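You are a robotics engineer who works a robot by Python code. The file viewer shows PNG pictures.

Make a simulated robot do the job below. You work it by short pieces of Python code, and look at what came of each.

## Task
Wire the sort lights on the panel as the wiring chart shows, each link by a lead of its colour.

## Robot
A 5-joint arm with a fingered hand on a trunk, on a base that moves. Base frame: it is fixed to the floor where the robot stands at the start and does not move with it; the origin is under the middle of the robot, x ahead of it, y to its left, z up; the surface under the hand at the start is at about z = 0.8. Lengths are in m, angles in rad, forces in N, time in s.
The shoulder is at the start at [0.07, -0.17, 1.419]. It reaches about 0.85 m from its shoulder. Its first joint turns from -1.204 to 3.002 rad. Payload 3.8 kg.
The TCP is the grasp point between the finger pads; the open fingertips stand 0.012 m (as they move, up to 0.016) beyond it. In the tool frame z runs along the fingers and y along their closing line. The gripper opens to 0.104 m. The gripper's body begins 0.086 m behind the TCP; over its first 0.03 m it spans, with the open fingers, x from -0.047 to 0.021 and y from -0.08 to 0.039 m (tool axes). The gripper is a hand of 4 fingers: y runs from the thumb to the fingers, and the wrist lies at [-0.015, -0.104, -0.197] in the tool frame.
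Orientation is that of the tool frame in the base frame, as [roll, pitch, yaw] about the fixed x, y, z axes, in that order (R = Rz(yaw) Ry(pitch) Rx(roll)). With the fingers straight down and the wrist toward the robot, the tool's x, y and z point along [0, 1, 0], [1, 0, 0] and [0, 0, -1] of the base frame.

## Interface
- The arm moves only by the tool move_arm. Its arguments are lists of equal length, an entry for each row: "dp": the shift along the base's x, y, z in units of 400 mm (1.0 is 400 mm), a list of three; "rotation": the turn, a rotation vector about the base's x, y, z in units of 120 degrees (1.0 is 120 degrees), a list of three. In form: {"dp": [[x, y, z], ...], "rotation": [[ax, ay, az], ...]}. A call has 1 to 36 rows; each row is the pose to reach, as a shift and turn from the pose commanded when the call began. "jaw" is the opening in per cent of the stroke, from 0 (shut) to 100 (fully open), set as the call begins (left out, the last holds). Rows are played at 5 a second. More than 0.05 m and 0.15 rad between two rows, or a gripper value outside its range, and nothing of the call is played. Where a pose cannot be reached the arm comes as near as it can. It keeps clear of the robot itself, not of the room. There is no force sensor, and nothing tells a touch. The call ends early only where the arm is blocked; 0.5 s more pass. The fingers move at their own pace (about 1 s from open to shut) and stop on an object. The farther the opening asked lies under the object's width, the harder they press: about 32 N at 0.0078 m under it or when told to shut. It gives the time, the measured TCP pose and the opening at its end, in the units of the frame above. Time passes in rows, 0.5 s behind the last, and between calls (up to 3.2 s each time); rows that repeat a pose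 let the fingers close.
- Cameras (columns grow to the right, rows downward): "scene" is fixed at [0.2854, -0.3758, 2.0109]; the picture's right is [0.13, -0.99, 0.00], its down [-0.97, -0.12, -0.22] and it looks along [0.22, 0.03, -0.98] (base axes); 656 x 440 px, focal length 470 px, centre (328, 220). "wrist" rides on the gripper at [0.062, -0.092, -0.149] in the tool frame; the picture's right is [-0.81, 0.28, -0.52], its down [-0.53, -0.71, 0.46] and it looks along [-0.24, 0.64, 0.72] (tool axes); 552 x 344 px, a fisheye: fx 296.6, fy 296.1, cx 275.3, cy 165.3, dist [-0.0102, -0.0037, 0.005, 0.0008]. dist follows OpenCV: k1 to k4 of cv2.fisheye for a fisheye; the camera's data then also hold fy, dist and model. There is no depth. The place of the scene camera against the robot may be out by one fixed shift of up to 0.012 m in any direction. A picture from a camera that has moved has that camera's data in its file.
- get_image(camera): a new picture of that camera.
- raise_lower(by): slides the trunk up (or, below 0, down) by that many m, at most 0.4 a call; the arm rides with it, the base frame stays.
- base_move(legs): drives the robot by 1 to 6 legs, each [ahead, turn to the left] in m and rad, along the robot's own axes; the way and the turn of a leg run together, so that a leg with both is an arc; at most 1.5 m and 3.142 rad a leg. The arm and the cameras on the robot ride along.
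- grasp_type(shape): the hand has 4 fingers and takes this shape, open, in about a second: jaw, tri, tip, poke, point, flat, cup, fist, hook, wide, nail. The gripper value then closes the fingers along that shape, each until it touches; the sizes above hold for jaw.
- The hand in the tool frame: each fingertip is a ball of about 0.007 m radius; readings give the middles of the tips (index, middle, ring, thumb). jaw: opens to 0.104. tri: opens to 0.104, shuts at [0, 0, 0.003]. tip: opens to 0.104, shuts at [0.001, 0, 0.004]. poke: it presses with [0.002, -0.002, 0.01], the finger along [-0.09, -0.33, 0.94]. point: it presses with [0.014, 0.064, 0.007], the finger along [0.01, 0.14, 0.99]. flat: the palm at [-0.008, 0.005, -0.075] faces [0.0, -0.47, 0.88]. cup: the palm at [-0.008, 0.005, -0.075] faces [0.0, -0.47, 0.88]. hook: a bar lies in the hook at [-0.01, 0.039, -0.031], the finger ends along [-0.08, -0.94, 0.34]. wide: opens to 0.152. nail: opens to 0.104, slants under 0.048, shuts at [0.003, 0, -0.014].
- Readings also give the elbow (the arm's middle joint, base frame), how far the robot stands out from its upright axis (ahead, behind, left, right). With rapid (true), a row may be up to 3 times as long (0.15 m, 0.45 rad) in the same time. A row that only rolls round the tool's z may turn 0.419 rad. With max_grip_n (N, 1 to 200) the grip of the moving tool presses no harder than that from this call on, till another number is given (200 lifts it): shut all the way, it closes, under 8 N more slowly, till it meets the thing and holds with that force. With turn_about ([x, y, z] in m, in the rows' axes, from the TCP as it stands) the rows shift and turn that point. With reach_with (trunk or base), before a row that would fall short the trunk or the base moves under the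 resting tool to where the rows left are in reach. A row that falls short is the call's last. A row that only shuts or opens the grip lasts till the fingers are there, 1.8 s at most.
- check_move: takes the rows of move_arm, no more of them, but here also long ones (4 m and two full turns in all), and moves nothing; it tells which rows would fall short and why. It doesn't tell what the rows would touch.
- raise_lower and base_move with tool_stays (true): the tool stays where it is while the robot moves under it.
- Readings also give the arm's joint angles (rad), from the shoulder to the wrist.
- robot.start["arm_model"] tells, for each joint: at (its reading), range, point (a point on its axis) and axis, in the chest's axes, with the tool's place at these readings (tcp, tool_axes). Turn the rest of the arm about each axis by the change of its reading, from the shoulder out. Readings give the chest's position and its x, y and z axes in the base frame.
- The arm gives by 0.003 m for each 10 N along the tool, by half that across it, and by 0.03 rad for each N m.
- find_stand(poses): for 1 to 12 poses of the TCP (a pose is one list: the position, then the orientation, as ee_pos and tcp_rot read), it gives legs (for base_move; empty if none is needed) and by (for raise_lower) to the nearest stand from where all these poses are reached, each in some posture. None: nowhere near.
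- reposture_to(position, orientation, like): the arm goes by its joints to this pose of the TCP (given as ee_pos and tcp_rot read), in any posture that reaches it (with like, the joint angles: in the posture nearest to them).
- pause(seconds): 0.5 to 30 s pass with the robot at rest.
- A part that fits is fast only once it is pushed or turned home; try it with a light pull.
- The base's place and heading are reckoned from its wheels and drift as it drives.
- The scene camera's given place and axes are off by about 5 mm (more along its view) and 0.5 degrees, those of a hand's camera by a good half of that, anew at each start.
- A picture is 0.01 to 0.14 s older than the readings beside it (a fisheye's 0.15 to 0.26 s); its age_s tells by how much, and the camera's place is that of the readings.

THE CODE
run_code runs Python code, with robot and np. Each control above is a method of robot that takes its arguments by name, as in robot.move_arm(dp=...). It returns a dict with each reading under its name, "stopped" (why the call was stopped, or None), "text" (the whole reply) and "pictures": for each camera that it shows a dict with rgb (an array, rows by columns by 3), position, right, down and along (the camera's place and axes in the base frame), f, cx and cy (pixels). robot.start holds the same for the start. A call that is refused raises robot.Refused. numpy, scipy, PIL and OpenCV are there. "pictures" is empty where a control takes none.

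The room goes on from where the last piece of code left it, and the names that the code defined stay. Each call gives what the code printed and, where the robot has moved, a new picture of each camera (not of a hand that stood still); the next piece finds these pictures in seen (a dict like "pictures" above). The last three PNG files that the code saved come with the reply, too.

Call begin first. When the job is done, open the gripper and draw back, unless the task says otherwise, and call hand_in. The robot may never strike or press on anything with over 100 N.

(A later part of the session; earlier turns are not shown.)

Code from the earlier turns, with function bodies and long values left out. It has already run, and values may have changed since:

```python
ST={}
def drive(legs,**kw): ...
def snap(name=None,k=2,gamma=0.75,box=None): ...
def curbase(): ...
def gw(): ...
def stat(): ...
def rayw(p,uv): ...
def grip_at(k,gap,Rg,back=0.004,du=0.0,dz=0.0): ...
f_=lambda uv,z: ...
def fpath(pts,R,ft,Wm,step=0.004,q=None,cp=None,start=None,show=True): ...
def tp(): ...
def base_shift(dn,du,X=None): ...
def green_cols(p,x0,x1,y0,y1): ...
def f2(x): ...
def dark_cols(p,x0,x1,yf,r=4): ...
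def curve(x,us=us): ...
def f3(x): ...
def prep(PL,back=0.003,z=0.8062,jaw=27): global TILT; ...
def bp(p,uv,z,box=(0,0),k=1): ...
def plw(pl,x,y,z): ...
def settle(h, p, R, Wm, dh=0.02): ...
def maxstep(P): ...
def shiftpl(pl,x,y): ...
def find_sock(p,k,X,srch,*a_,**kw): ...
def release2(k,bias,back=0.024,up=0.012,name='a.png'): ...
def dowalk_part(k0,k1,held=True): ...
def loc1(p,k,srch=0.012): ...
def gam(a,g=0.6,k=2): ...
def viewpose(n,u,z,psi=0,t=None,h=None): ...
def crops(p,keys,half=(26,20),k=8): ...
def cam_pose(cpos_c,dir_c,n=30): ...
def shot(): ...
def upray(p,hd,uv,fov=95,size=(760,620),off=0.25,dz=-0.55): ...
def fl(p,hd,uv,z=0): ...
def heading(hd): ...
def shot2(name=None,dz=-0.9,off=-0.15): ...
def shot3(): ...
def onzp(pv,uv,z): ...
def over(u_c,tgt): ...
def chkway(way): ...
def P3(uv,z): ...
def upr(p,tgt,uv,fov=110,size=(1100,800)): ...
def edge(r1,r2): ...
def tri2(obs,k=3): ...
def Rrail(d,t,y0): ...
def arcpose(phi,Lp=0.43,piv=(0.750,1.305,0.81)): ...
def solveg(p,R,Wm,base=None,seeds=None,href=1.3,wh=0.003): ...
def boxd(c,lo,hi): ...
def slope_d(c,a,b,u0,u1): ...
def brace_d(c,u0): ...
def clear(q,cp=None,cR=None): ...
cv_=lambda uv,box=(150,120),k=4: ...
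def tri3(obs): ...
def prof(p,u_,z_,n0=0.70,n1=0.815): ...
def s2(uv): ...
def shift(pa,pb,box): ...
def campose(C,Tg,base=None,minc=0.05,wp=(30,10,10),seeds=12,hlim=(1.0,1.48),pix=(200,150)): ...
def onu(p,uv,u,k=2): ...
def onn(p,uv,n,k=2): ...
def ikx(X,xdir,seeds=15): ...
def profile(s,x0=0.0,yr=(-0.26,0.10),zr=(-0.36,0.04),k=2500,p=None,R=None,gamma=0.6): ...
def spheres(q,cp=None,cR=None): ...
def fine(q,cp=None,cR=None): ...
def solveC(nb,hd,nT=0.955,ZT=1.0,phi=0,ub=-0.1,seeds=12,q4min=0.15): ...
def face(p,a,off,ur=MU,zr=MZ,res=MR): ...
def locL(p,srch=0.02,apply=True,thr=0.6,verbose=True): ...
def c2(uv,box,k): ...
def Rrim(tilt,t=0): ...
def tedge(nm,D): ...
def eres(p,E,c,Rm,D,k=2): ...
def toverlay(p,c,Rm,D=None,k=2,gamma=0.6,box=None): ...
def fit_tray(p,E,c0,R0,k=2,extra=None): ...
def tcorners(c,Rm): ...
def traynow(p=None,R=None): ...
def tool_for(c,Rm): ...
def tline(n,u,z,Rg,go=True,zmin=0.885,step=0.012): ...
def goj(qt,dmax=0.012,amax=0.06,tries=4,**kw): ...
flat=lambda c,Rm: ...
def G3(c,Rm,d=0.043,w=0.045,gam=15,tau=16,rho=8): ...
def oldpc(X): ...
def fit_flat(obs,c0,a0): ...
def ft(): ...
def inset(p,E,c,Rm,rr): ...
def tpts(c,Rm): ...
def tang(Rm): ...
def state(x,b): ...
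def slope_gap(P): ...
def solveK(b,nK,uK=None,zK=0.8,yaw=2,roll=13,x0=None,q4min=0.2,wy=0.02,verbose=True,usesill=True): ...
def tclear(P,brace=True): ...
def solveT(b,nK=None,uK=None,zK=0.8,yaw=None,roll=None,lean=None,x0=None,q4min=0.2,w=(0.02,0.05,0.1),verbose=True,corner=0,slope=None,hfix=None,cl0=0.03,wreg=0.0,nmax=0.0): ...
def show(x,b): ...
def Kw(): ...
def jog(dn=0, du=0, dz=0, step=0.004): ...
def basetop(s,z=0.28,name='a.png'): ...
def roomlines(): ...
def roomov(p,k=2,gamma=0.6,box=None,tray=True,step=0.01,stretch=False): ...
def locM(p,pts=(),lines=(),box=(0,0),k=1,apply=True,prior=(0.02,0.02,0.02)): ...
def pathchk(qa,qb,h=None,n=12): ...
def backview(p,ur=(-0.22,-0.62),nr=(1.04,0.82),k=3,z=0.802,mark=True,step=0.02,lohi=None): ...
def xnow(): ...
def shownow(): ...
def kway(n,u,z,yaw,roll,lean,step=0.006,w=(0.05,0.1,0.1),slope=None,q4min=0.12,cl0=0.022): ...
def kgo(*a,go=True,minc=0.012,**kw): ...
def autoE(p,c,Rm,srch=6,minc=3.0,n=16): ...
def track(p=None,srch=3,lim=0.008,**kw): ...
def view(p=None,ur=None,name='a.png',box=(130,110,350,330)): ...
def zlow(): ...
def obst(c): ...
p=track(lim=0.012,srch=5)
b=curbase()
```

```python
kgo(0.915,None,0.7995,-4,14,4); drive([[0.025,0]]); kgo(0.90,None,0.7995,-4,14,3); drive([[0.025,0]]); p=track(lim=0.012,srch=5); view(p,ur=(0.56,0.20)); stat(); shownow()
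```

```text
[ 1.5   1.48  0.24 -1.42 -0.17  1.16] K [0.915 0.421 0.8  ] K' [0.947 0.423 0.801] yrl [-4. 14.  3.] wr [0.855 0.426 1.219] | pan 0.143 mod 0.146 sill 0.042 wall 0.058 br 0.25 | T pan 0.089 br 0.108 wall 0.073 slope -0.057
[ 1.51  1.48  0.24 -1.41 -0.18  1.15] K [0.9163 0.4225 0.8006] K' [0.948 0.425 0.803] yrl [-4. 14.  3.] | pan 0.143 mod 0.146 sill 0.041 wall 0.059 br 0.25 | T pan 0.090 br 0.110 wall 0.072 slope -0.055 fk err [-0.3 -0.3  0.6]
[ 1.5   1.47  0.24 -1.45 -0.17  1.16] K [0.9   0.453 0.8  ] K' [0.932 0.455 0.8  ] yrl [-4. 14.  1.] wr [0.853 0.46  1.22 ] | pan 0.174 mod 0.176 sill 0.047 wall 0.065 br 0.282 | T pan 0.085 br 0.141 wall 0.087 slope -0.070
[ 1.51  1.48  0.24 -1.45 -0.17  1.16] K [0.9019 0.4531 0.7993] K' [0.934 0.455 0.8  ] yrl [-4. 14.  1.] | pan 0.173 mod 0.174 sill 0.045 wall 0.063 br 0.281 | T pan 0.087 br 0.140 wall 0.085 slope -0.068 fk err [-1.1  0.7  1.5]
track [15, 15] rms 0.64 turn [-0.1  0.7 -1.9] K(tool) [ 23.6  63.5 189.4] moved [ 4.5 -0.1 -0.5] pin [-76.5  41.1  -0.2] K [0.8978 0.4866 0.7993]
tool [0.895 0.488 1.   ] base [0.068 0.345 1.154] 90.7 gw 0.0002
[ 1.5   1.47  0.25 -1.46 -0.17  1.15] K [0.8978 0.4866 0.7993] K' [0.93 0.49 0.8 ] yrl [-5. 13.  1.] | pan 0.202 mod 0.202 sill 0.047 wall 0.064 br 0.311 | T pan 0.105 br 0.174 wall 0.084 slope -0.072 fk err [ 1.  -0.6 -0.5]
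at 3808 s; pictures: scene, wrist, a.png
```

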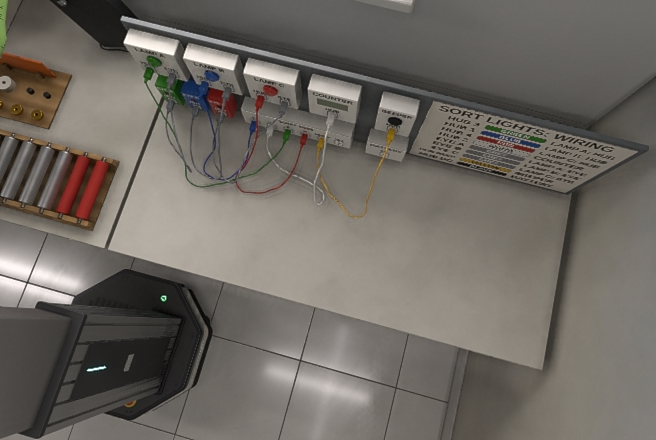

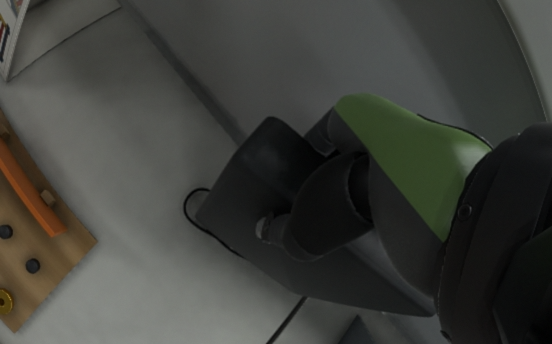

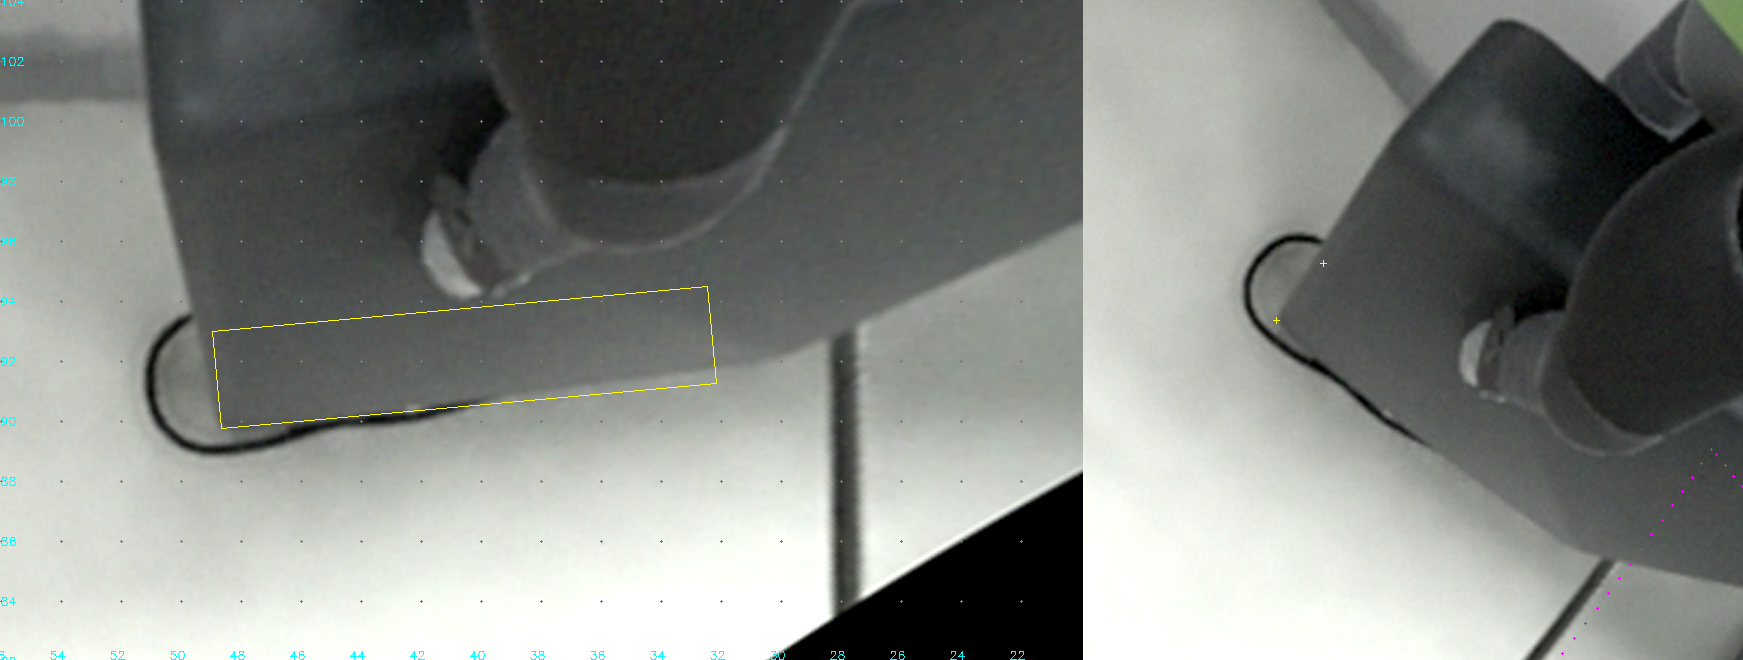

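```python
kgo(None,None,0.835,-5,13,1); kgo(0.97,None,0.835,-5,13,9); p=track(lim=0.012,srch=5); view(p,ur=(0.56,0.20)); stat(); shownow()
```

```text
[ 1.5   1.48  0.37 -1.57 -0.16  1.15] K [0.898 0.487 0.835] K' [0.93  0.489 0.836] yrl [-5. 13.  2.] wr [0.847 0.489 1.255] | pan 0.209 mod 0.207 sill 0.031 wall 0.069 br 0.318 | T pan 0.104 br 0.174 wall 0.086 slope -0.053
[ 1.5   1.48  0.36 -1.56 -0.17  1.16] K [0.8988 0.4825 0.8346] K' [0.931 0.485 0.836] yrl [-5. 13.  2.] | pan 0.203 mod 0.202 sill 0.028 wall 0.067 br 0.312 | T pan 0.102 br 0.169 wall 0.084 slope -0.053 fk err [ 0.4 -1.3  2.2]
[ 1.48  1.48  0.31 -1.35 -0.14  1.16] K [0.97  0.482 0.835] K' [1.001 0.485 0.841] yrl [-5. 13. 11.] wr [0.852 0.484 1.242] | pan 0.203 mod 0.2 sill 0.01 wall 0.039 br 0.311 | T pan 0.148 br 0.171 wall 0.021 slope 0.009
not played, worst 0.01
track [15, 15] rms 0.17 turn [ 0.1  1.1 -1.2] K(tool) [ 28.4  62.6 189.1] moved [ 4.8 -0.9 -0.4] pin [-76.5  41.2  -0.1] K [0.8968 0.487  0.8346]
tool [0.893 0.482 1.036] base [0.069 0.339 1.158] 90.7 gw -0.0007
[ 1.5   1.48  0.36 -1.56 -0.17  1.16] K [0.8968 0.487  0.8346] K' [0.929 0.49  0.835] yrl [-6. 11.  1.] | pan 0.203 mod 0.202 sill 0.028 wall 0.067 br 0.312 | T pan 0.105 br 0.173 wall 0.083 slope -0.054 fk err [ 0.4 -1.3  2.2]
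at 3810 s; pictures: scene, wrist, a.png
```

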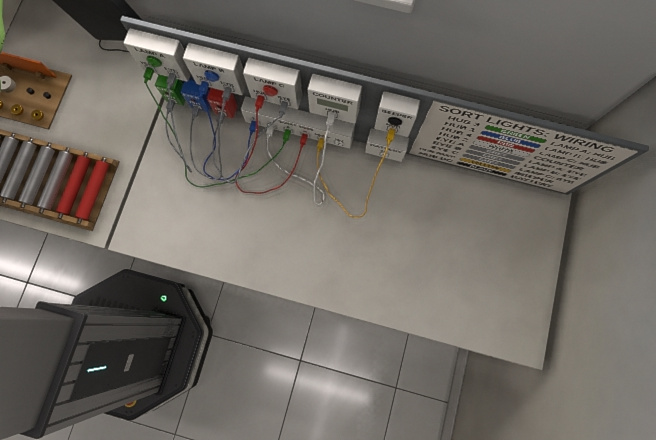

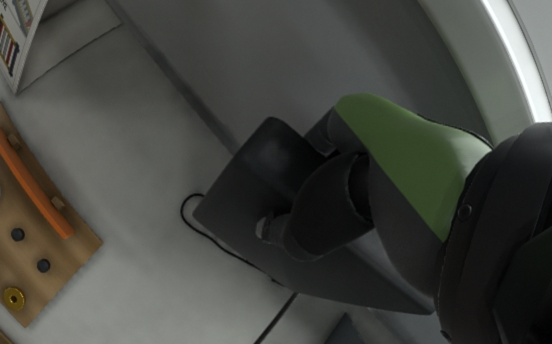

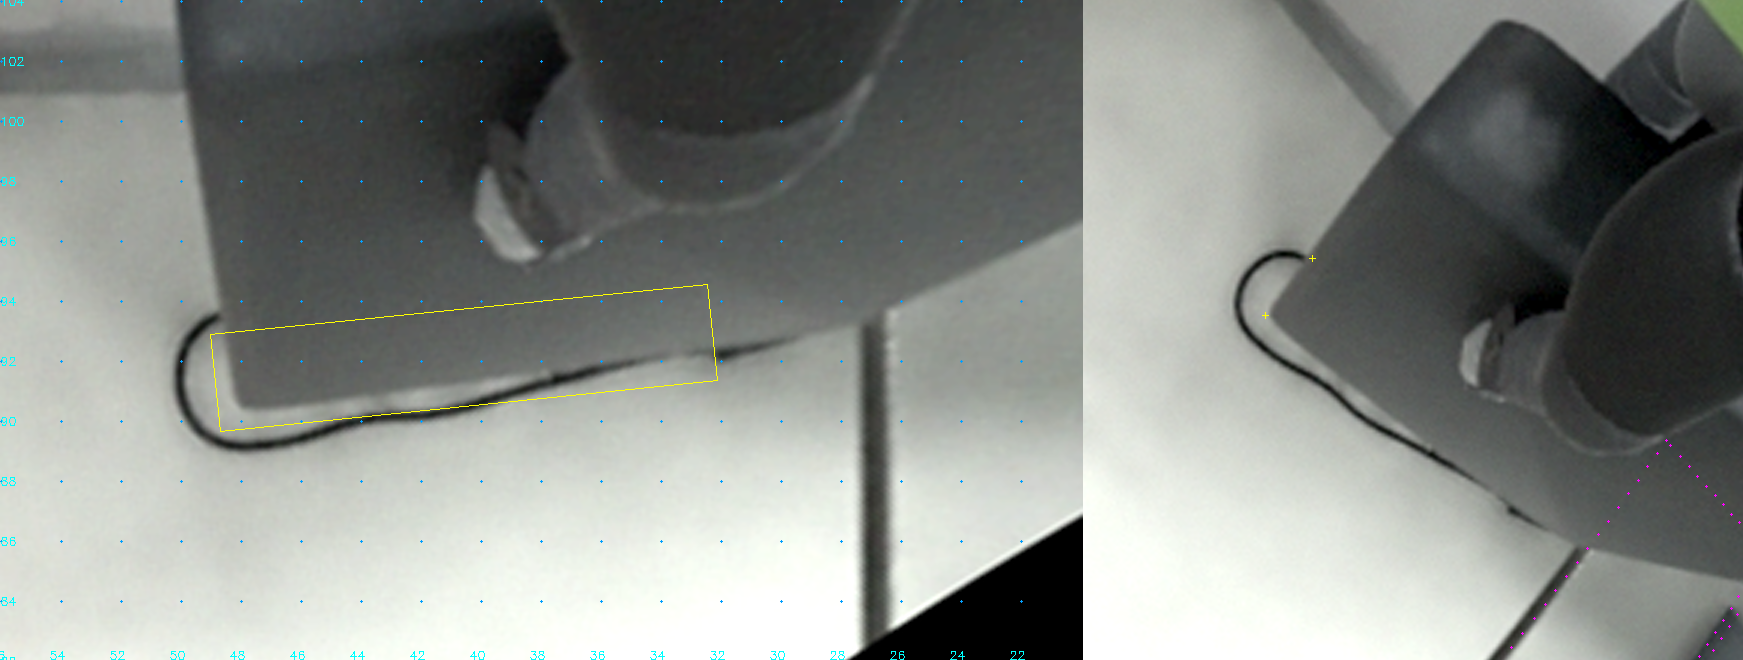

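```python
kgo(0.93,None,0.826,-5,11,5); kgo(0.965,None,0.824,-5,11,9); p=track(lim=0.012,srch=5); view(p,ur=(0.56,0.20)); stat(); shownow()
```

```text
[ 1.5   1.48  0.31 -1.44 -0.15  1.16] K [0.93  0.487 0.826] K' [0.962 0.49  0.829] yrl [-5. 11.  5.] wr [0.853 0.479 1.242] | pan 0.199 mod 0.197 sill 0.022 wall 0.054 br 0.307 | T pan 0.128 br 0.173 wall 0.055 slope -0.030
STOP? None err [-0.0076 -0.0047  0.0036] [0.0022 0.0325 0.0093] ['out of reach, approached as far as the arm can: row 4 (row 4: the arm is stretched; short by 0.006 m and 0.0 rad)']
[ 1.52  1.49  0.33 -1.5  -0.17  1.16] K [0.9158 0.4821 0.8285] K' [0.948 0.485 0.83 ] yrl [-6. 11.  3.] | pan 0.194 mod 0.194 sill 0.025 wall 0.06 br 0.302 | T pan 0.115 br 0.168 wall 0.067 slope -0.041 fk err [-0.8 -0.4  2.7]
[ 1.5   1.49  0.27 -1.32 -0.15  1.16] K [0.965 0.482 0.824] K' [0.997 0.485 0.829] yrl [-5. 11. 10.] wr [0.855 0.473 1.232] | pan 0.192 mod 0.192 sill 0.015 wall 0.038 br 0.3 | T pan 0.142 br 0.168 wall 0.024 slope -0.001
[ 1.5   1.49  0.28 -1.34 -0.14  1.16] K [0.9632 0.4836 0.824 ] K' [0.995 0.486 0.829] yrl [-5. 11. 10.] | pan 0.193 mod 0.192 sill 0.014 wall 0.039 br 0.301 | T pan 0.142 br 0.169 wall 0.026 slope -0.003 fk err [ 0.2 -1.1  1.9]
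track [16, 13] rms 1.11 turn [ 0.4  0.2 -0.1] K(tool) [ 29.5  61.2 189.4] moved [ 1.2 -1.4  0.3] pin [-76.5  40.9  -0. ] K [0.9616 0.4844 0.8238]
tool [0.93  0.476 1.022] base [0.069 0.339 1.158] 90.7 gw -0.001
[ 1.5   1.49  0.28 -1.34 -0.14  1.16] K [0.9616 0.4844 0.8238] K' [0.993 0.487 0.829] yrl [-5. 11.  9.] | pan 0.193 mod 0.192 sill 0.014 wall 0.039 br 0.301 | T pan 0.142 br 0.170 wall 0.028 slope -0.004 fk err [ 0.2 -1.1  1.9]
at 3815 s; pictures: scene, wrist, a.png
```

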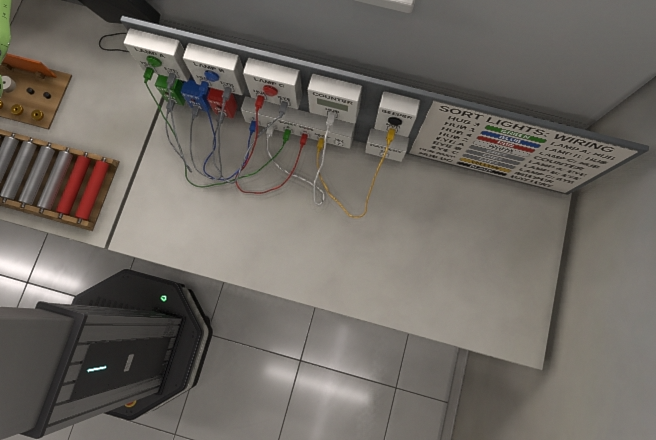

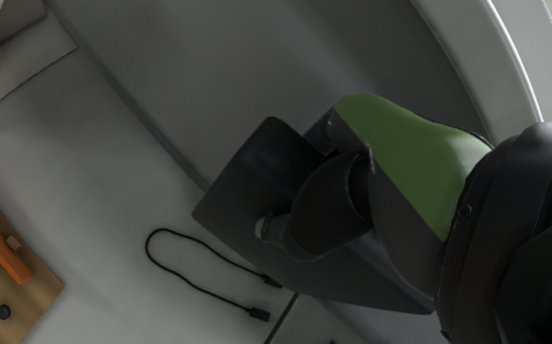

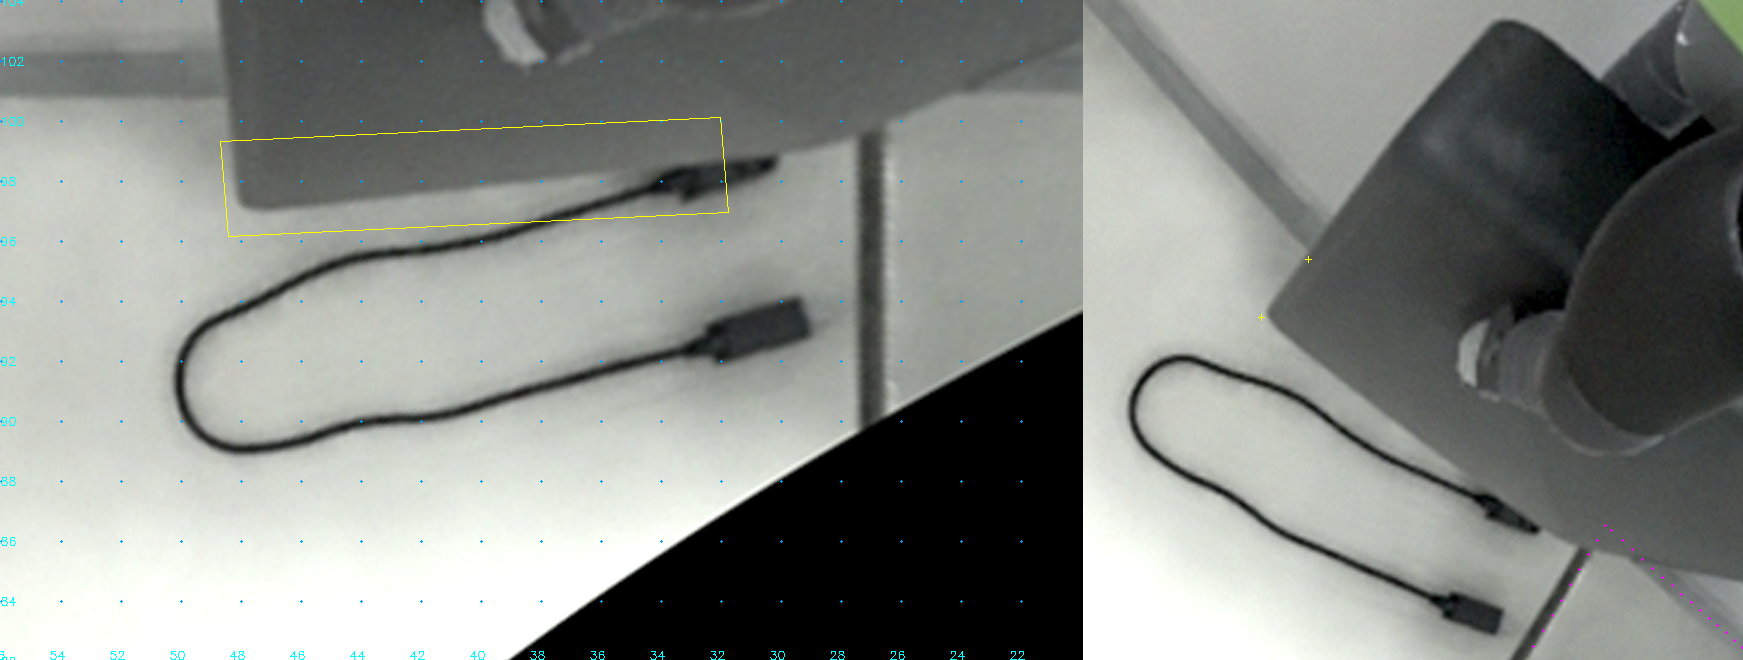

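```python
kgo(0.91,0.46,0.824,-5,12,3); kgo(0.908,0.452,0.7995,-5,12,3); p=view(ur=(0.56,0.20)); stat(); shownow()
```

```text
[ 1.5   1.51  0.31 -1.49 -0.18  1.16] K [0.91  0.46  0.824] K' [0.942 0.463 0.825] yrl [-5. 12.  2.] wr [0.854 0.462 1.243] | pan 0.181 mod 0.186 sill 0.027 wall 0.059 br 0.289 | T pan 0.099 br 0.146 wall 0.074 slope -0.048
[ 1.49  1.51  0.32 -1.5  -0.18  1.16] K [0.9085 0.4615 0.8244] K' [0.941 0.464 0.825] yrl [-5. 12.  2.] | pan 0.182 mod 0.187 sill 0.026 wall 0.06 br 0.29 | T pan 0.099 br 0.148 wall 0.075 slope -0.050 fk err [ 0.4 -1.8  2.6]
[ 1.5   1.52  0.22 -1.42 -0.19  1.16] K [0.908 0.452 0.8  ] K' [0.94  0.455 0.8  ] yrl [-5. 12.  1.] wr [0.859 0.454 1.22 ] | pan 0.169 mod 0.176 sill 0.041 wall 0.057 br 0.276 | T pan 0.095 br 0.138 wall 0.075 slope -0.063
[ 1.5   1.52  0.24 -1.43 -0.2   1.16] K [0.905  0.4523 0.801 ] K' [0.937 0.455 0.802] yrl [-5. 12.  1.] | pan 0.17 mod 0.177 sill 0.039 wall 0.058 br 0.277 | T pan 0.093 br 0.139 wall 0.078 slope -0.065 fk err [ 1.6 -1.4  1.6]
tool [0.902 0.45  1.002] base [0.069 0.339 1.158] 90.7 gw -0.001
[ 1.5   1.52  0.24 -1.43 -0.2   1.16] K [0.905  0.4523 0.801 ] K' [0.937 0.455 0.802] yrl [-5. 12.  1.] | pan 0.17 mod 0.177 sill 0.039 wall 0.058 br 0.277 | T pan 0.093 br 0.139 wall 0.078 slope -0.065 fk err [ 1.6 -1.4  1.6]
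at 3818 s; pictures: scene, wrist, a.png
```

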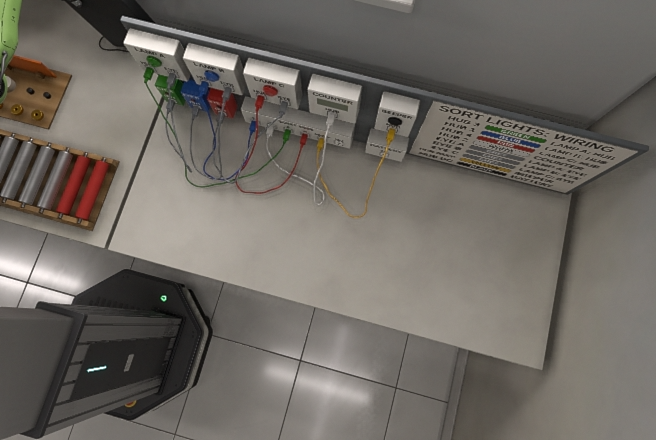

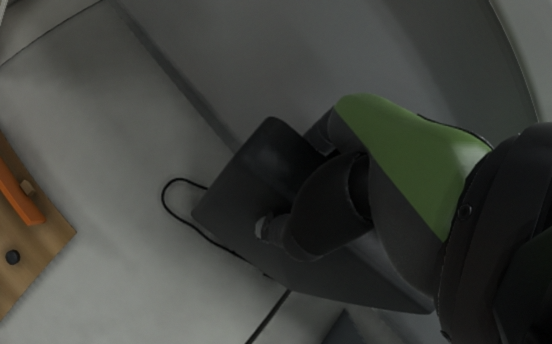

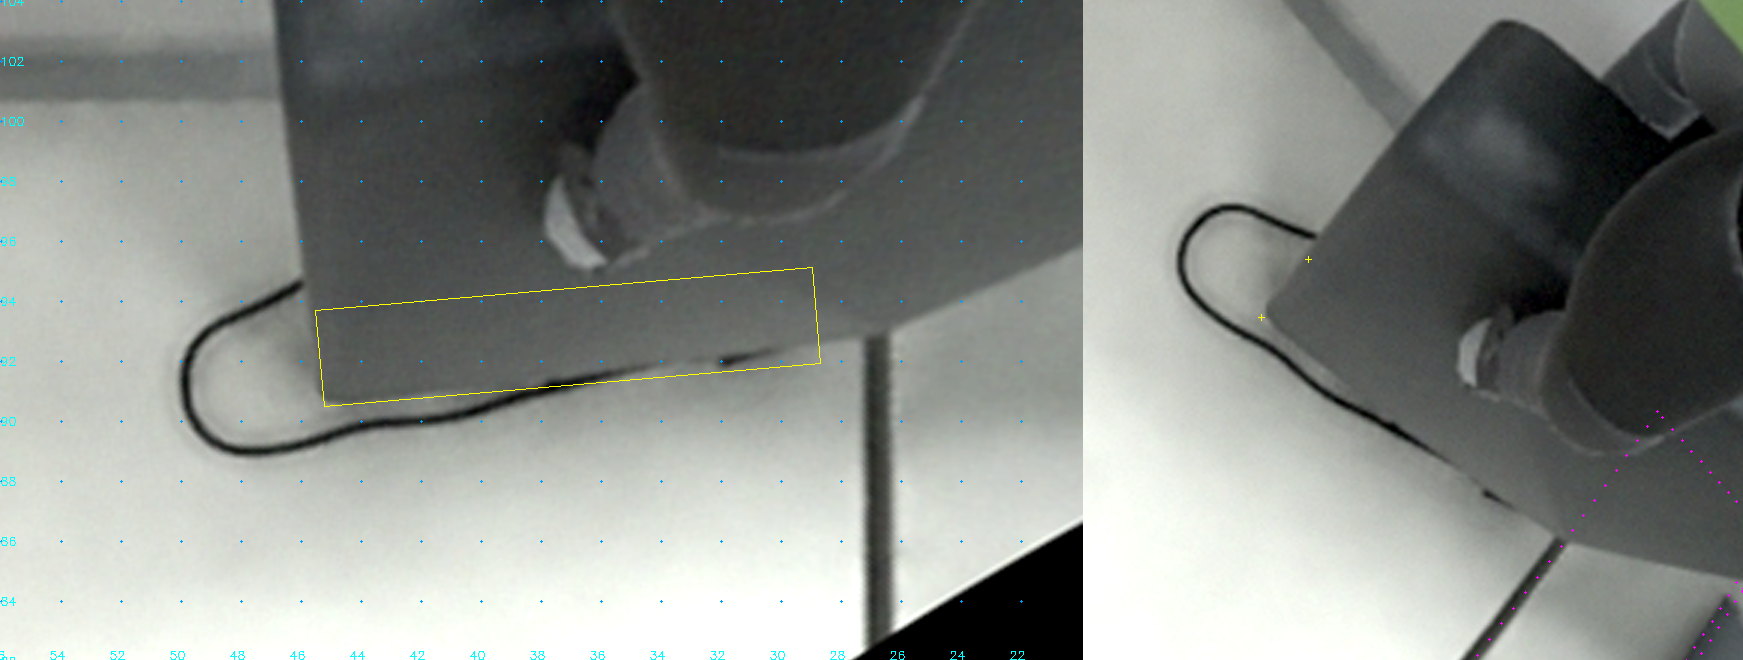

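```python
kgo(0.898,None,0.7995,-5,12,1); drive([[0.045,0]]); kgo(0.888,None,0.7995,-5,12,1); drive([[0.045,0]]); p=view(ur=(0.62,0.26)); stat(); shownow()
```

```text
[ 1.5   1.52  0.23 -1.44 -0.19  1.16] K [0.898 0.452 0.8  ] K' [0.93  0.455 0.8  ] yrl [-5. 12. -0.] wr [0.858 0.455 1.221] | pan 0.169 mod 0.178 sill 0.044 wall 0.061 br 0.277 | T pan 0.086 br 0.139 wall 0.084 slope -0.071
[ 1.5   1.52  0.24 -1.46 -0.2   1.16] K [0.8955 0.4546 0.8007] K' [0.928 0.457 0.8  ] yrl [-5. 12. -0.] | pan 0.171 mod 0.179 sill 0.042 wall 0.061 br 0.279 | T pan 0.086 br 0.141 wall 0.086 slope -0.073 fk err [ 1.  -1.7  2.1]
[ 1.5   1.52  0.24 -1.48 -0.2   1.16] K [0.888 0.498 0.8  ] K' [0.92  0.501 0.8  ] yrl [-5. 12. -1.] wr [0.857 0.502 1.222] | pan 0.214 mod 0.22 sill 0.046 wall 0.065 br 0.322 | T pan 0.105 br 0.184 wall 0.092 slope -0.080
[ 1.5   1.52  0.24 -1.47 -0.19  1.16] K [0.8877 0.4987 0.7996] K' [0.92  0.501 0.799] yrl [-5. 12. -1.] | pan 0.214 mod 0.22 sill 0.047 wall 0.065 br 0.322 | T pan 0.105 br 0.185 wall 0.093 slope -0.080 fk err [0.2 0.2 0.1]
tool [0.894 0.541 1.001] base [0.066 0.432 1.157] 90.7 gw 0.0003
[ 1.5   1.52  0.24 -1.47 -0.19  1.16] K [0.8901 0.5432 0.7996] K' [0.922 0.546 0.799] yrl [-5. 12. -1.] | pan 0.259 mod 0.264 sill 0.047 wall 0.066 br 0.367 | T pan 0.142 br 0.230 wall 0.092 slope -0.078 fk err [-1.7  1.6  0.5]
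at 3823 s; pictures: scene, wrist, a.png
```

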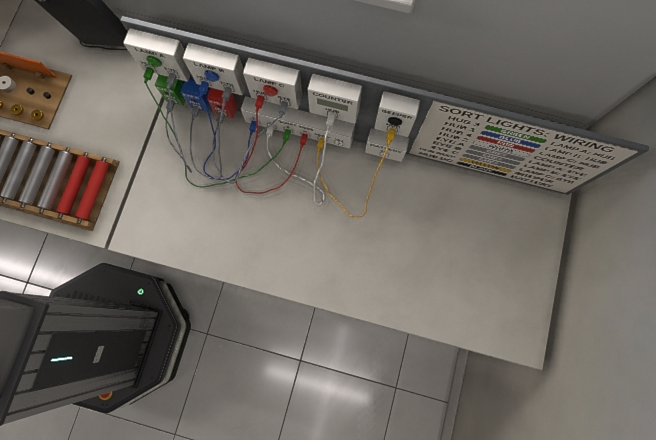

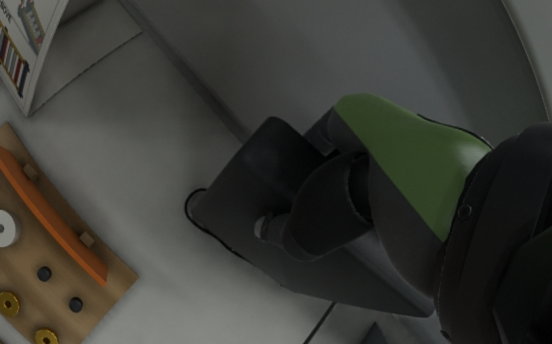

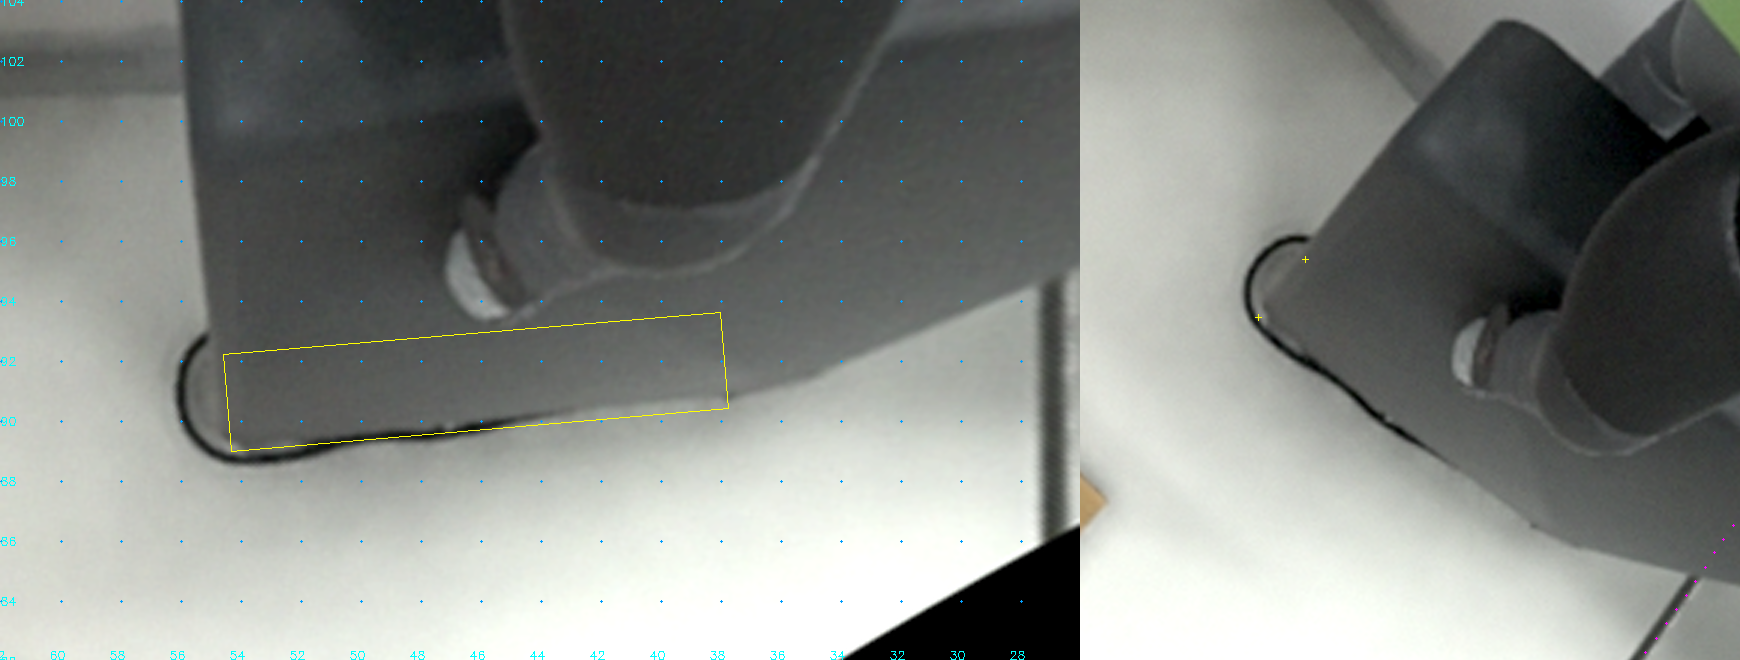

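```python
kgo(None,0.538,0.822,-5,12,1); kgo(0.963,None,0.821,-5,11,9); drive([[-0.05,0]]); p=track(lim=0.012,srch=5); view(p,ur=(0.62,0.26)); stat(); shownow()
```

```text
[ 1.51  1.53  0.31 -1.53 -0.21  1.16] K [0.89  0.538 0.822] K' [0.922 0.541 0.822] yrl [-5. 12. -0.] wr [0.852 0.541 1.243] | pan 0.255 mod 0.262 sill 0.035 wall 0.068 br 0.364 | T pan 0.138 br 0.224 wall 0.092 slope -0.066
[ 1.5   1.53  0.31 -1.54 -0.2   1.16] K [0.8903 0.5369 0.8227] K' [0.922 0.539 0.822] yrl [-5. 12. -1.] | pan 0.254 mod 0.26 sill 0.035 wall 0.068 br 0.363 | T pan 0.137 br 0.223 wall 0.093 slope -0.066 fk err [-1.5 -0.4 -0.3]
[ 1.53  1.55  0.26 -1.31 -0.21  1.16] K [0.963 0.537 0.821] K' [0.995 0.54  0.826] yrl [-5. 11.  9.] wr [0.855 0.528 1.23 ] | pan 0.245 mod 0.25 sill 0.016 wall 0.038 br 0.353 | T pan 0.181 br 0.223 wall 0.026 slope -0.005
[ 1.53  1.55  0.26 -1.32 -0.22  1.16] K [0.9608 0.5372 0.8195] K' [0.993 0.54  0.824] yrl [-5. 11.  9.] | pan 0.243 mod 0.249 sill 0.017 wall 0.039 br 0.351 | T pan 0.180 br 0.223 wall 0.027 slope -0.007 fk err [-0.2 -1.4  0.7]
track [16, 14] rms 1.01 turn [-0.8  0.9  0.8] K(tool) [ 31.8  64.  188.2] moved [ 2.2  2.8 -1.2] pin [-76.5  40.7   0.2] K [0.9652 0.4912 0.8202]
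tool [0.932 0.48  1.018] base [0.068 0.38  1.158] 90.7 gw 0.0003
[ 1.53  1.55  0.26 -1.32 -0.22  1.16] K [0.9652 0.4912 0.8202] K' [0.997 0.493 0.826] yrl [-4. 10. 10.] | pan 0.196 mod 0.203 sill 0.017 wall 0.038 br 0.304 | T pan 0.146 br 0.176 wall 0.025 slope -0.003 fk err [-0.9 -1.5  0. ]
at 3829 s; pictures: scene, wrist, a.png
```

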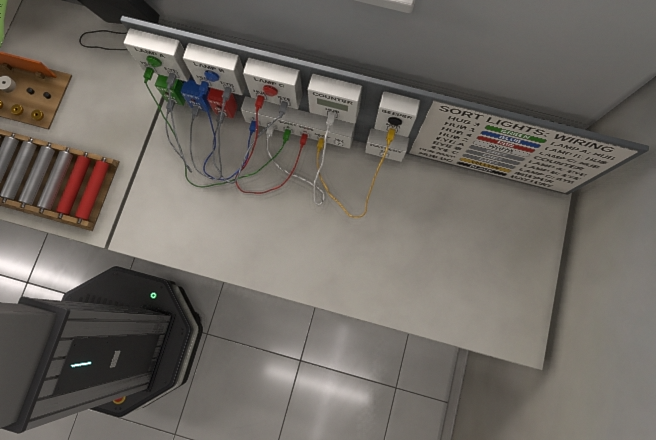

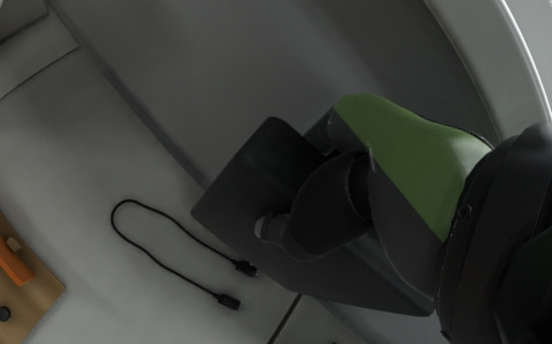

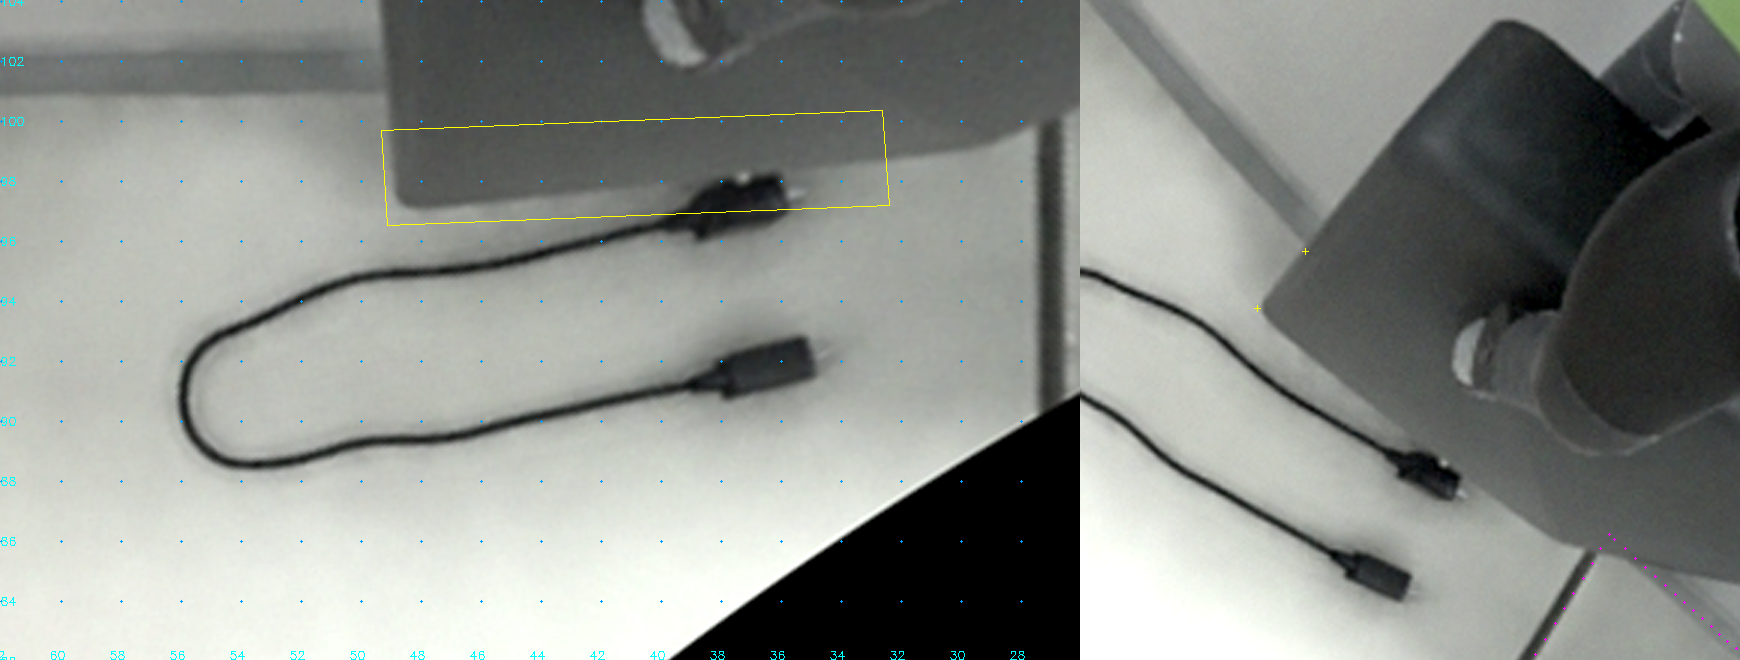

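```python
b=curbase(); x=xnow()
for n_,u_,z_,ln in [(0.965,0.46,0.82,9),(0.981,0.46,0.815,11),(0.981,0.46,0.801,11),(0.93,0.46,0.801,5),(0.88,0.46,0.801,0),(0.83,0.46,0.801,-5),(0.80,0.46,0.801,-8)]:
    x=solveT(b,nK=n_,uK=u_,zK=z_,yaw=0,roll=2,lean=ln,x0=x,w=(0.1,0.1,0.02),hfix=ST['cp'][2],q4min=0.12,wreg=0.1,cl0=0.02)
```

```text
[ 1.71  1.66  0.26 -1.32 -0.29  1.16] K [0.965 0.46  0.82 ] K' [0.997 0.46  0.826] yrl [ 0.  2. 10.] wr [0.855 0.395 1.224] | pan 0.125 mod 0.142 sill 0.022 wall 0.039 br 0.231 | T pan 0.100 br 0.142 wall 0.032 slope -0.003
[ 1.72  1.66  0.23 -1.25 -0.3   1.16] K [0.981 0.46  0.815] K' [1.013 0.46  0.822] yrl [ 0.  2. 12.] wr [0.857 0.395 1.214] | pan 0.123 mod 0.141 sill 0.024 wall 0.032 br 0.228 | T pan 0.107 br 0.142 wall 0.016 slope 0.008
[ 1.72  1.66  0.18 -1.2  -0.3   1.16] K [0.981 0.46  0.801] K' [1.013 0.46  0.808] yrl [ 0.  2. 12.] wr [0.858 0.395 1.201] | pan 0.116 mod 0.134 sill 0.036 wall 0.031 br 0.222 | T pan 0.108 br 0.142 wall 0.016 slope 0.001
[ 1.7   1.66  0.22 -1.36 -0.28  1.16] K [0.93  0.46  0.801] K' [0.962 0.46  0.804] yrl [-0.  2.  5.] wr [0.857 0.395 1.213] | pan 0.12 mod 0.136 sill 0.042 wall 0.053 br 0.227 | T pan 0.089 br 0.142 wall 0.067 slope -0.043
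[ 1.68  1.66  0.24 -1.5  -0.27  1.16] K [0.88  0.46  0.802] K' [0.912 0.46  0.801] yrl [-0.  2. -2.] wr [0.856 0.395 1.22 ] | pan 0.118 mod 0.135 sill 0.053 wall 0.071 br 0.226 | T pan 0.060 br 0.142 wall 0.109 slope -0.085
[ 1.67  1.66  0.25 -1.63 -0.26  1.16] K [0.831 0.46  0.806] K' [0.863 0.46  0.801] yrl [-0.  2. -9.] wr [0.855 0.395 1.223] | pan 0.117 mod 0.133 sill 0.067 wall 0.089 br 0.225 | T pan 0.035 br 0.142 wall 0.129 slope -0.125
[ 1.67  1.66  0.25 -1.69 -0.25  1.16] K [0.804 0.46  0.808] K' [0.836 0.46  0.801] yrl [ -0.   2. -12.] wr [0.855 0.395 1.223] | pan 0.116 mod 0.132 sill 0.073 wall 0.099 br 0.225 | T pan 0.036 br 0.142 wall 0.141 slope -0.147
at 3829 s; pictures: none, as the robot has not moved
```

```python
kgo(0.955,0.46,0.824,0,2,9,w=(0.1,0.1,0.02),cl0=0.02); p=track(lim=0.012,srch=5); kgo(0.979,0.46,0.818,0,2,11,w=(0.1,0.1,0.02),cl0=0.02); p=view(ur=(0.58,0.22)); stat(); shownow()
```

```text
[ 1.71  1.66  0.28 -1.36 -0.29  1.16] K [0.955 0.46  0.824] K' [0.987 0.46  0.829] yrl [0. 2. 9.] wr [0.854 0.395 1.23 ] | pan 0.125 mod 0.143 sill 0.021 wall 0.044 br 0.232 | T pan 0.096 br 0.142 wall 0.042 slope -0.010
[ 1.71  1.66  0.28 -1.36 -0.3   1.16] K [0.9537 0.4583 0.8231] K' [0.986 0.458 0.828] yrl [-0.  2.  8.] | pan 0.123 mod 0.141 sill 0.023 wall 0.045 br 0.229 | T pan 0.096 br 0.141 wall 0.043 slope -0.011 fk err [-0.7 -0.1 -0.8]
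track [16, 14] rms 0.13 turn [ 0.3  0.2 -0.9] K(tool) [ 33.1  62.6 188.4] moved [ 1.3 -1.4  0.2] pin [-76.5  40.9  -0.1] K [0.952  0.4593 0.8231]
[ 1.7   1.66  0.24 -1.26 -0.28  1.16] K [0.979 0.46  0.818] K' [1.011 0.46  0.824] yrl [ 0.  2. 12.] wr [0.856 0.397 1.218] | pan 0.126 mod 0.143 sill 0.021 wall 0.032 br 0.231 | T pan 0.107 br 0.142 wall 0.018 slope 0.008
[ 1.7   1.66  0.24 -1.26 -0.28  1.16] K [0.9785 0.4592 0.8159] K' [1.01  0.459 0.822] yrl [ 0.  2. 11.] | pan 0.124 mod 0.141 sill 0.023 wall 0.033 br 0.229 | T pan 0.106 br 0.141 wall 0.019 slope 0.006 fk err [-0.3 -0.3  0.5]
tool [0.939 0.422 1.01 ] base [0.068 0.38  1.157] 90.7 gw -0.0011
[ 1.7   1.66  0.24 -1.26 -0.28  1.16] K [0.9785 0.4592 0.8159] K' [1.01  0.459 0.822] yrl [ 0.  2. 11.] | pan 0.124 mod 0.141 sill 0.023 wall 0.033 br 0.229 | T pan 0.106 br 0.141 wall 0.019 slope 0.006 fk err [-0.3 -0.3  0.5]
at 3832 s; pictures: scene, wrist, a.png
```

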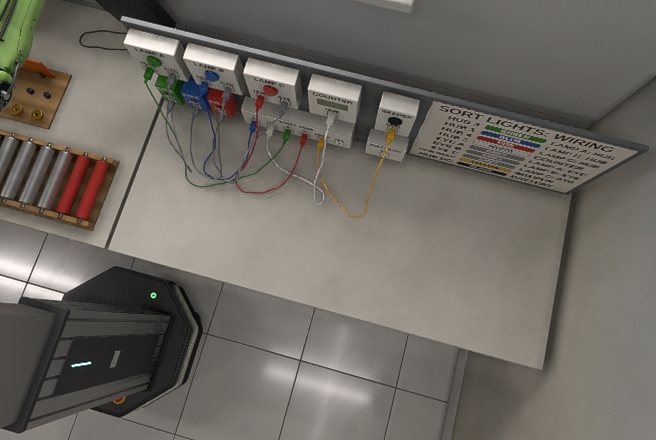

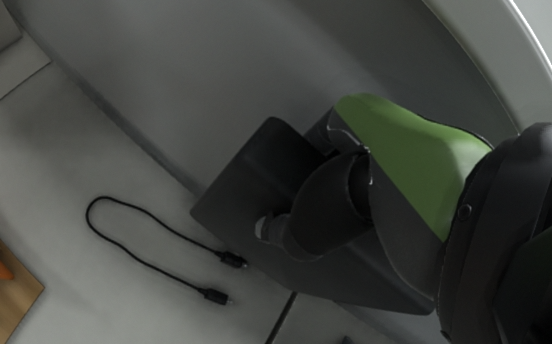

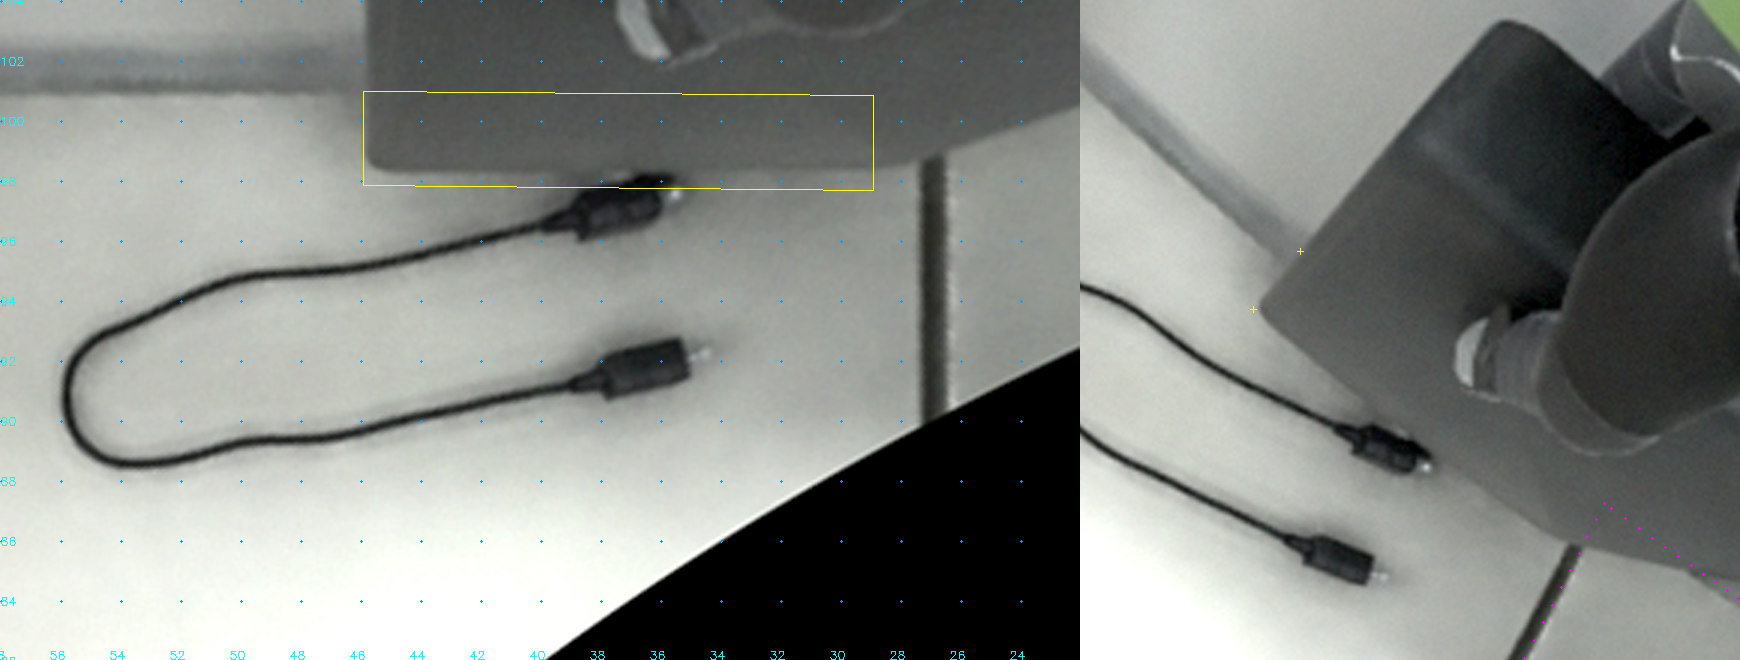

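```python
kw=dict(w=(0.1,0.1,0.02),cl0=0.02)
kgo(0.984,0.46,0.816,0,2,12,**kw); kgo(0.984,0.46,0.803,0,2,12,**kw); p1=snap(); kgo(0.935,0.46,0.802,0,2,5,**kw); p=view(ur=(0.58,0.22)); stat(); shownow()
```

```text
[ 1.7   1.66  0.23 -1.24 -0.28  1.16] K [0.984 0.46  0.816] K' [1.016 0.46  0.823] yrl [ 0.  2. 12.] wr [0.857 0.397 1.215] | pan 0.124 mod 0.142 sill 0.022 wall 0.03 br 0.23 | T pan 0.109 br 0.142 wall 0.013 slope 0.011
[ 1.7   1.66  0.23 -1.24 -0.28  1.16] K [0.9807 0.4588 0.8147] K' [1.012 0.459 0.821] yrl [ 0.  2. 12.] | pan 0.123 mod 0.141 sill 0.024 wall 0.031 br 0.228 | T pan 0.107 br 0.141 wall 0.017 slope 0.007 fk err [ 0.4 -0.6 -0.1]
[ 1.71  1.66  0.18 -1.2  -0.28  1.16] K [0.984 0.46  0.803] K' [1.016 0.46  0.81 ] yrl [ 0.  2. 12.] wr [0.858 0.397 1.202] | pan 0.118 mod 0.136 sill 0.034 wall 0.029 br 0.225 | T pan 0.110 br 0.142 wall 0.013 slope 0.004
[ 1.7   1.66  0.18 -1.2  -0.28  1.16] K [0.9824 0.461  0.8024] K' [1.014 0.461 0.809] yrl [ 0.  2. 12.] | pan 0.118 mod 0.136 sill 0.035 wall 0.03 br 0.225 | T pan 0.110 br 0.143 wall 0.015 slope 0.002 fk err [-0.4 -0.8 -0.5]
[ 1.69  1.66  0.22 -1.35 -0.27  1.16] K [0.935 0.46  0.802] K' [0.967 0.46  0.805] yrl [0. 2. 5.] wr [0.857 0.397 1.213] | pan 0.122 mod 0.138 sill 0.04 wall 0.051 br 0.228 | T pan 0.092 br 0.142 wall 0.062 slope -0.038
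[ 1.68  1.66  0.22 -1.35 -0.27  1.16] K [0.9335 0.4587 0.8018] K' [0.966 0.459 0.805] yrl [0. 2. 5.] | pan 0.121 mod 0.138 sill 0.041 wall 0.052 br 0.228 | T pan 0.091 br 0.141 wall 0.063 slope -0.040 fk err [-0.4 -0.5 -0.9]
tool [0.916 0.422 0.999] base [0.067 0.38  1.157] 90.7 gw -0.0015
[ 1.68  1.66  0.22 -1.35 -0.27  1.16] K [0.9335 0.4587 0.8018] K' [0.966 0.459 0.805] yrl [0. 2. 5.] | pan 0.121 mod 0.138 sill 0.041 wall 0.052 br 0.228 | T pan 0.091 br 0.141 wall 0.063 slope -0.040 fk err [-0.4 -0.5 -0.9]
at 3836 s; pictures: scene, wrist, a.png
```

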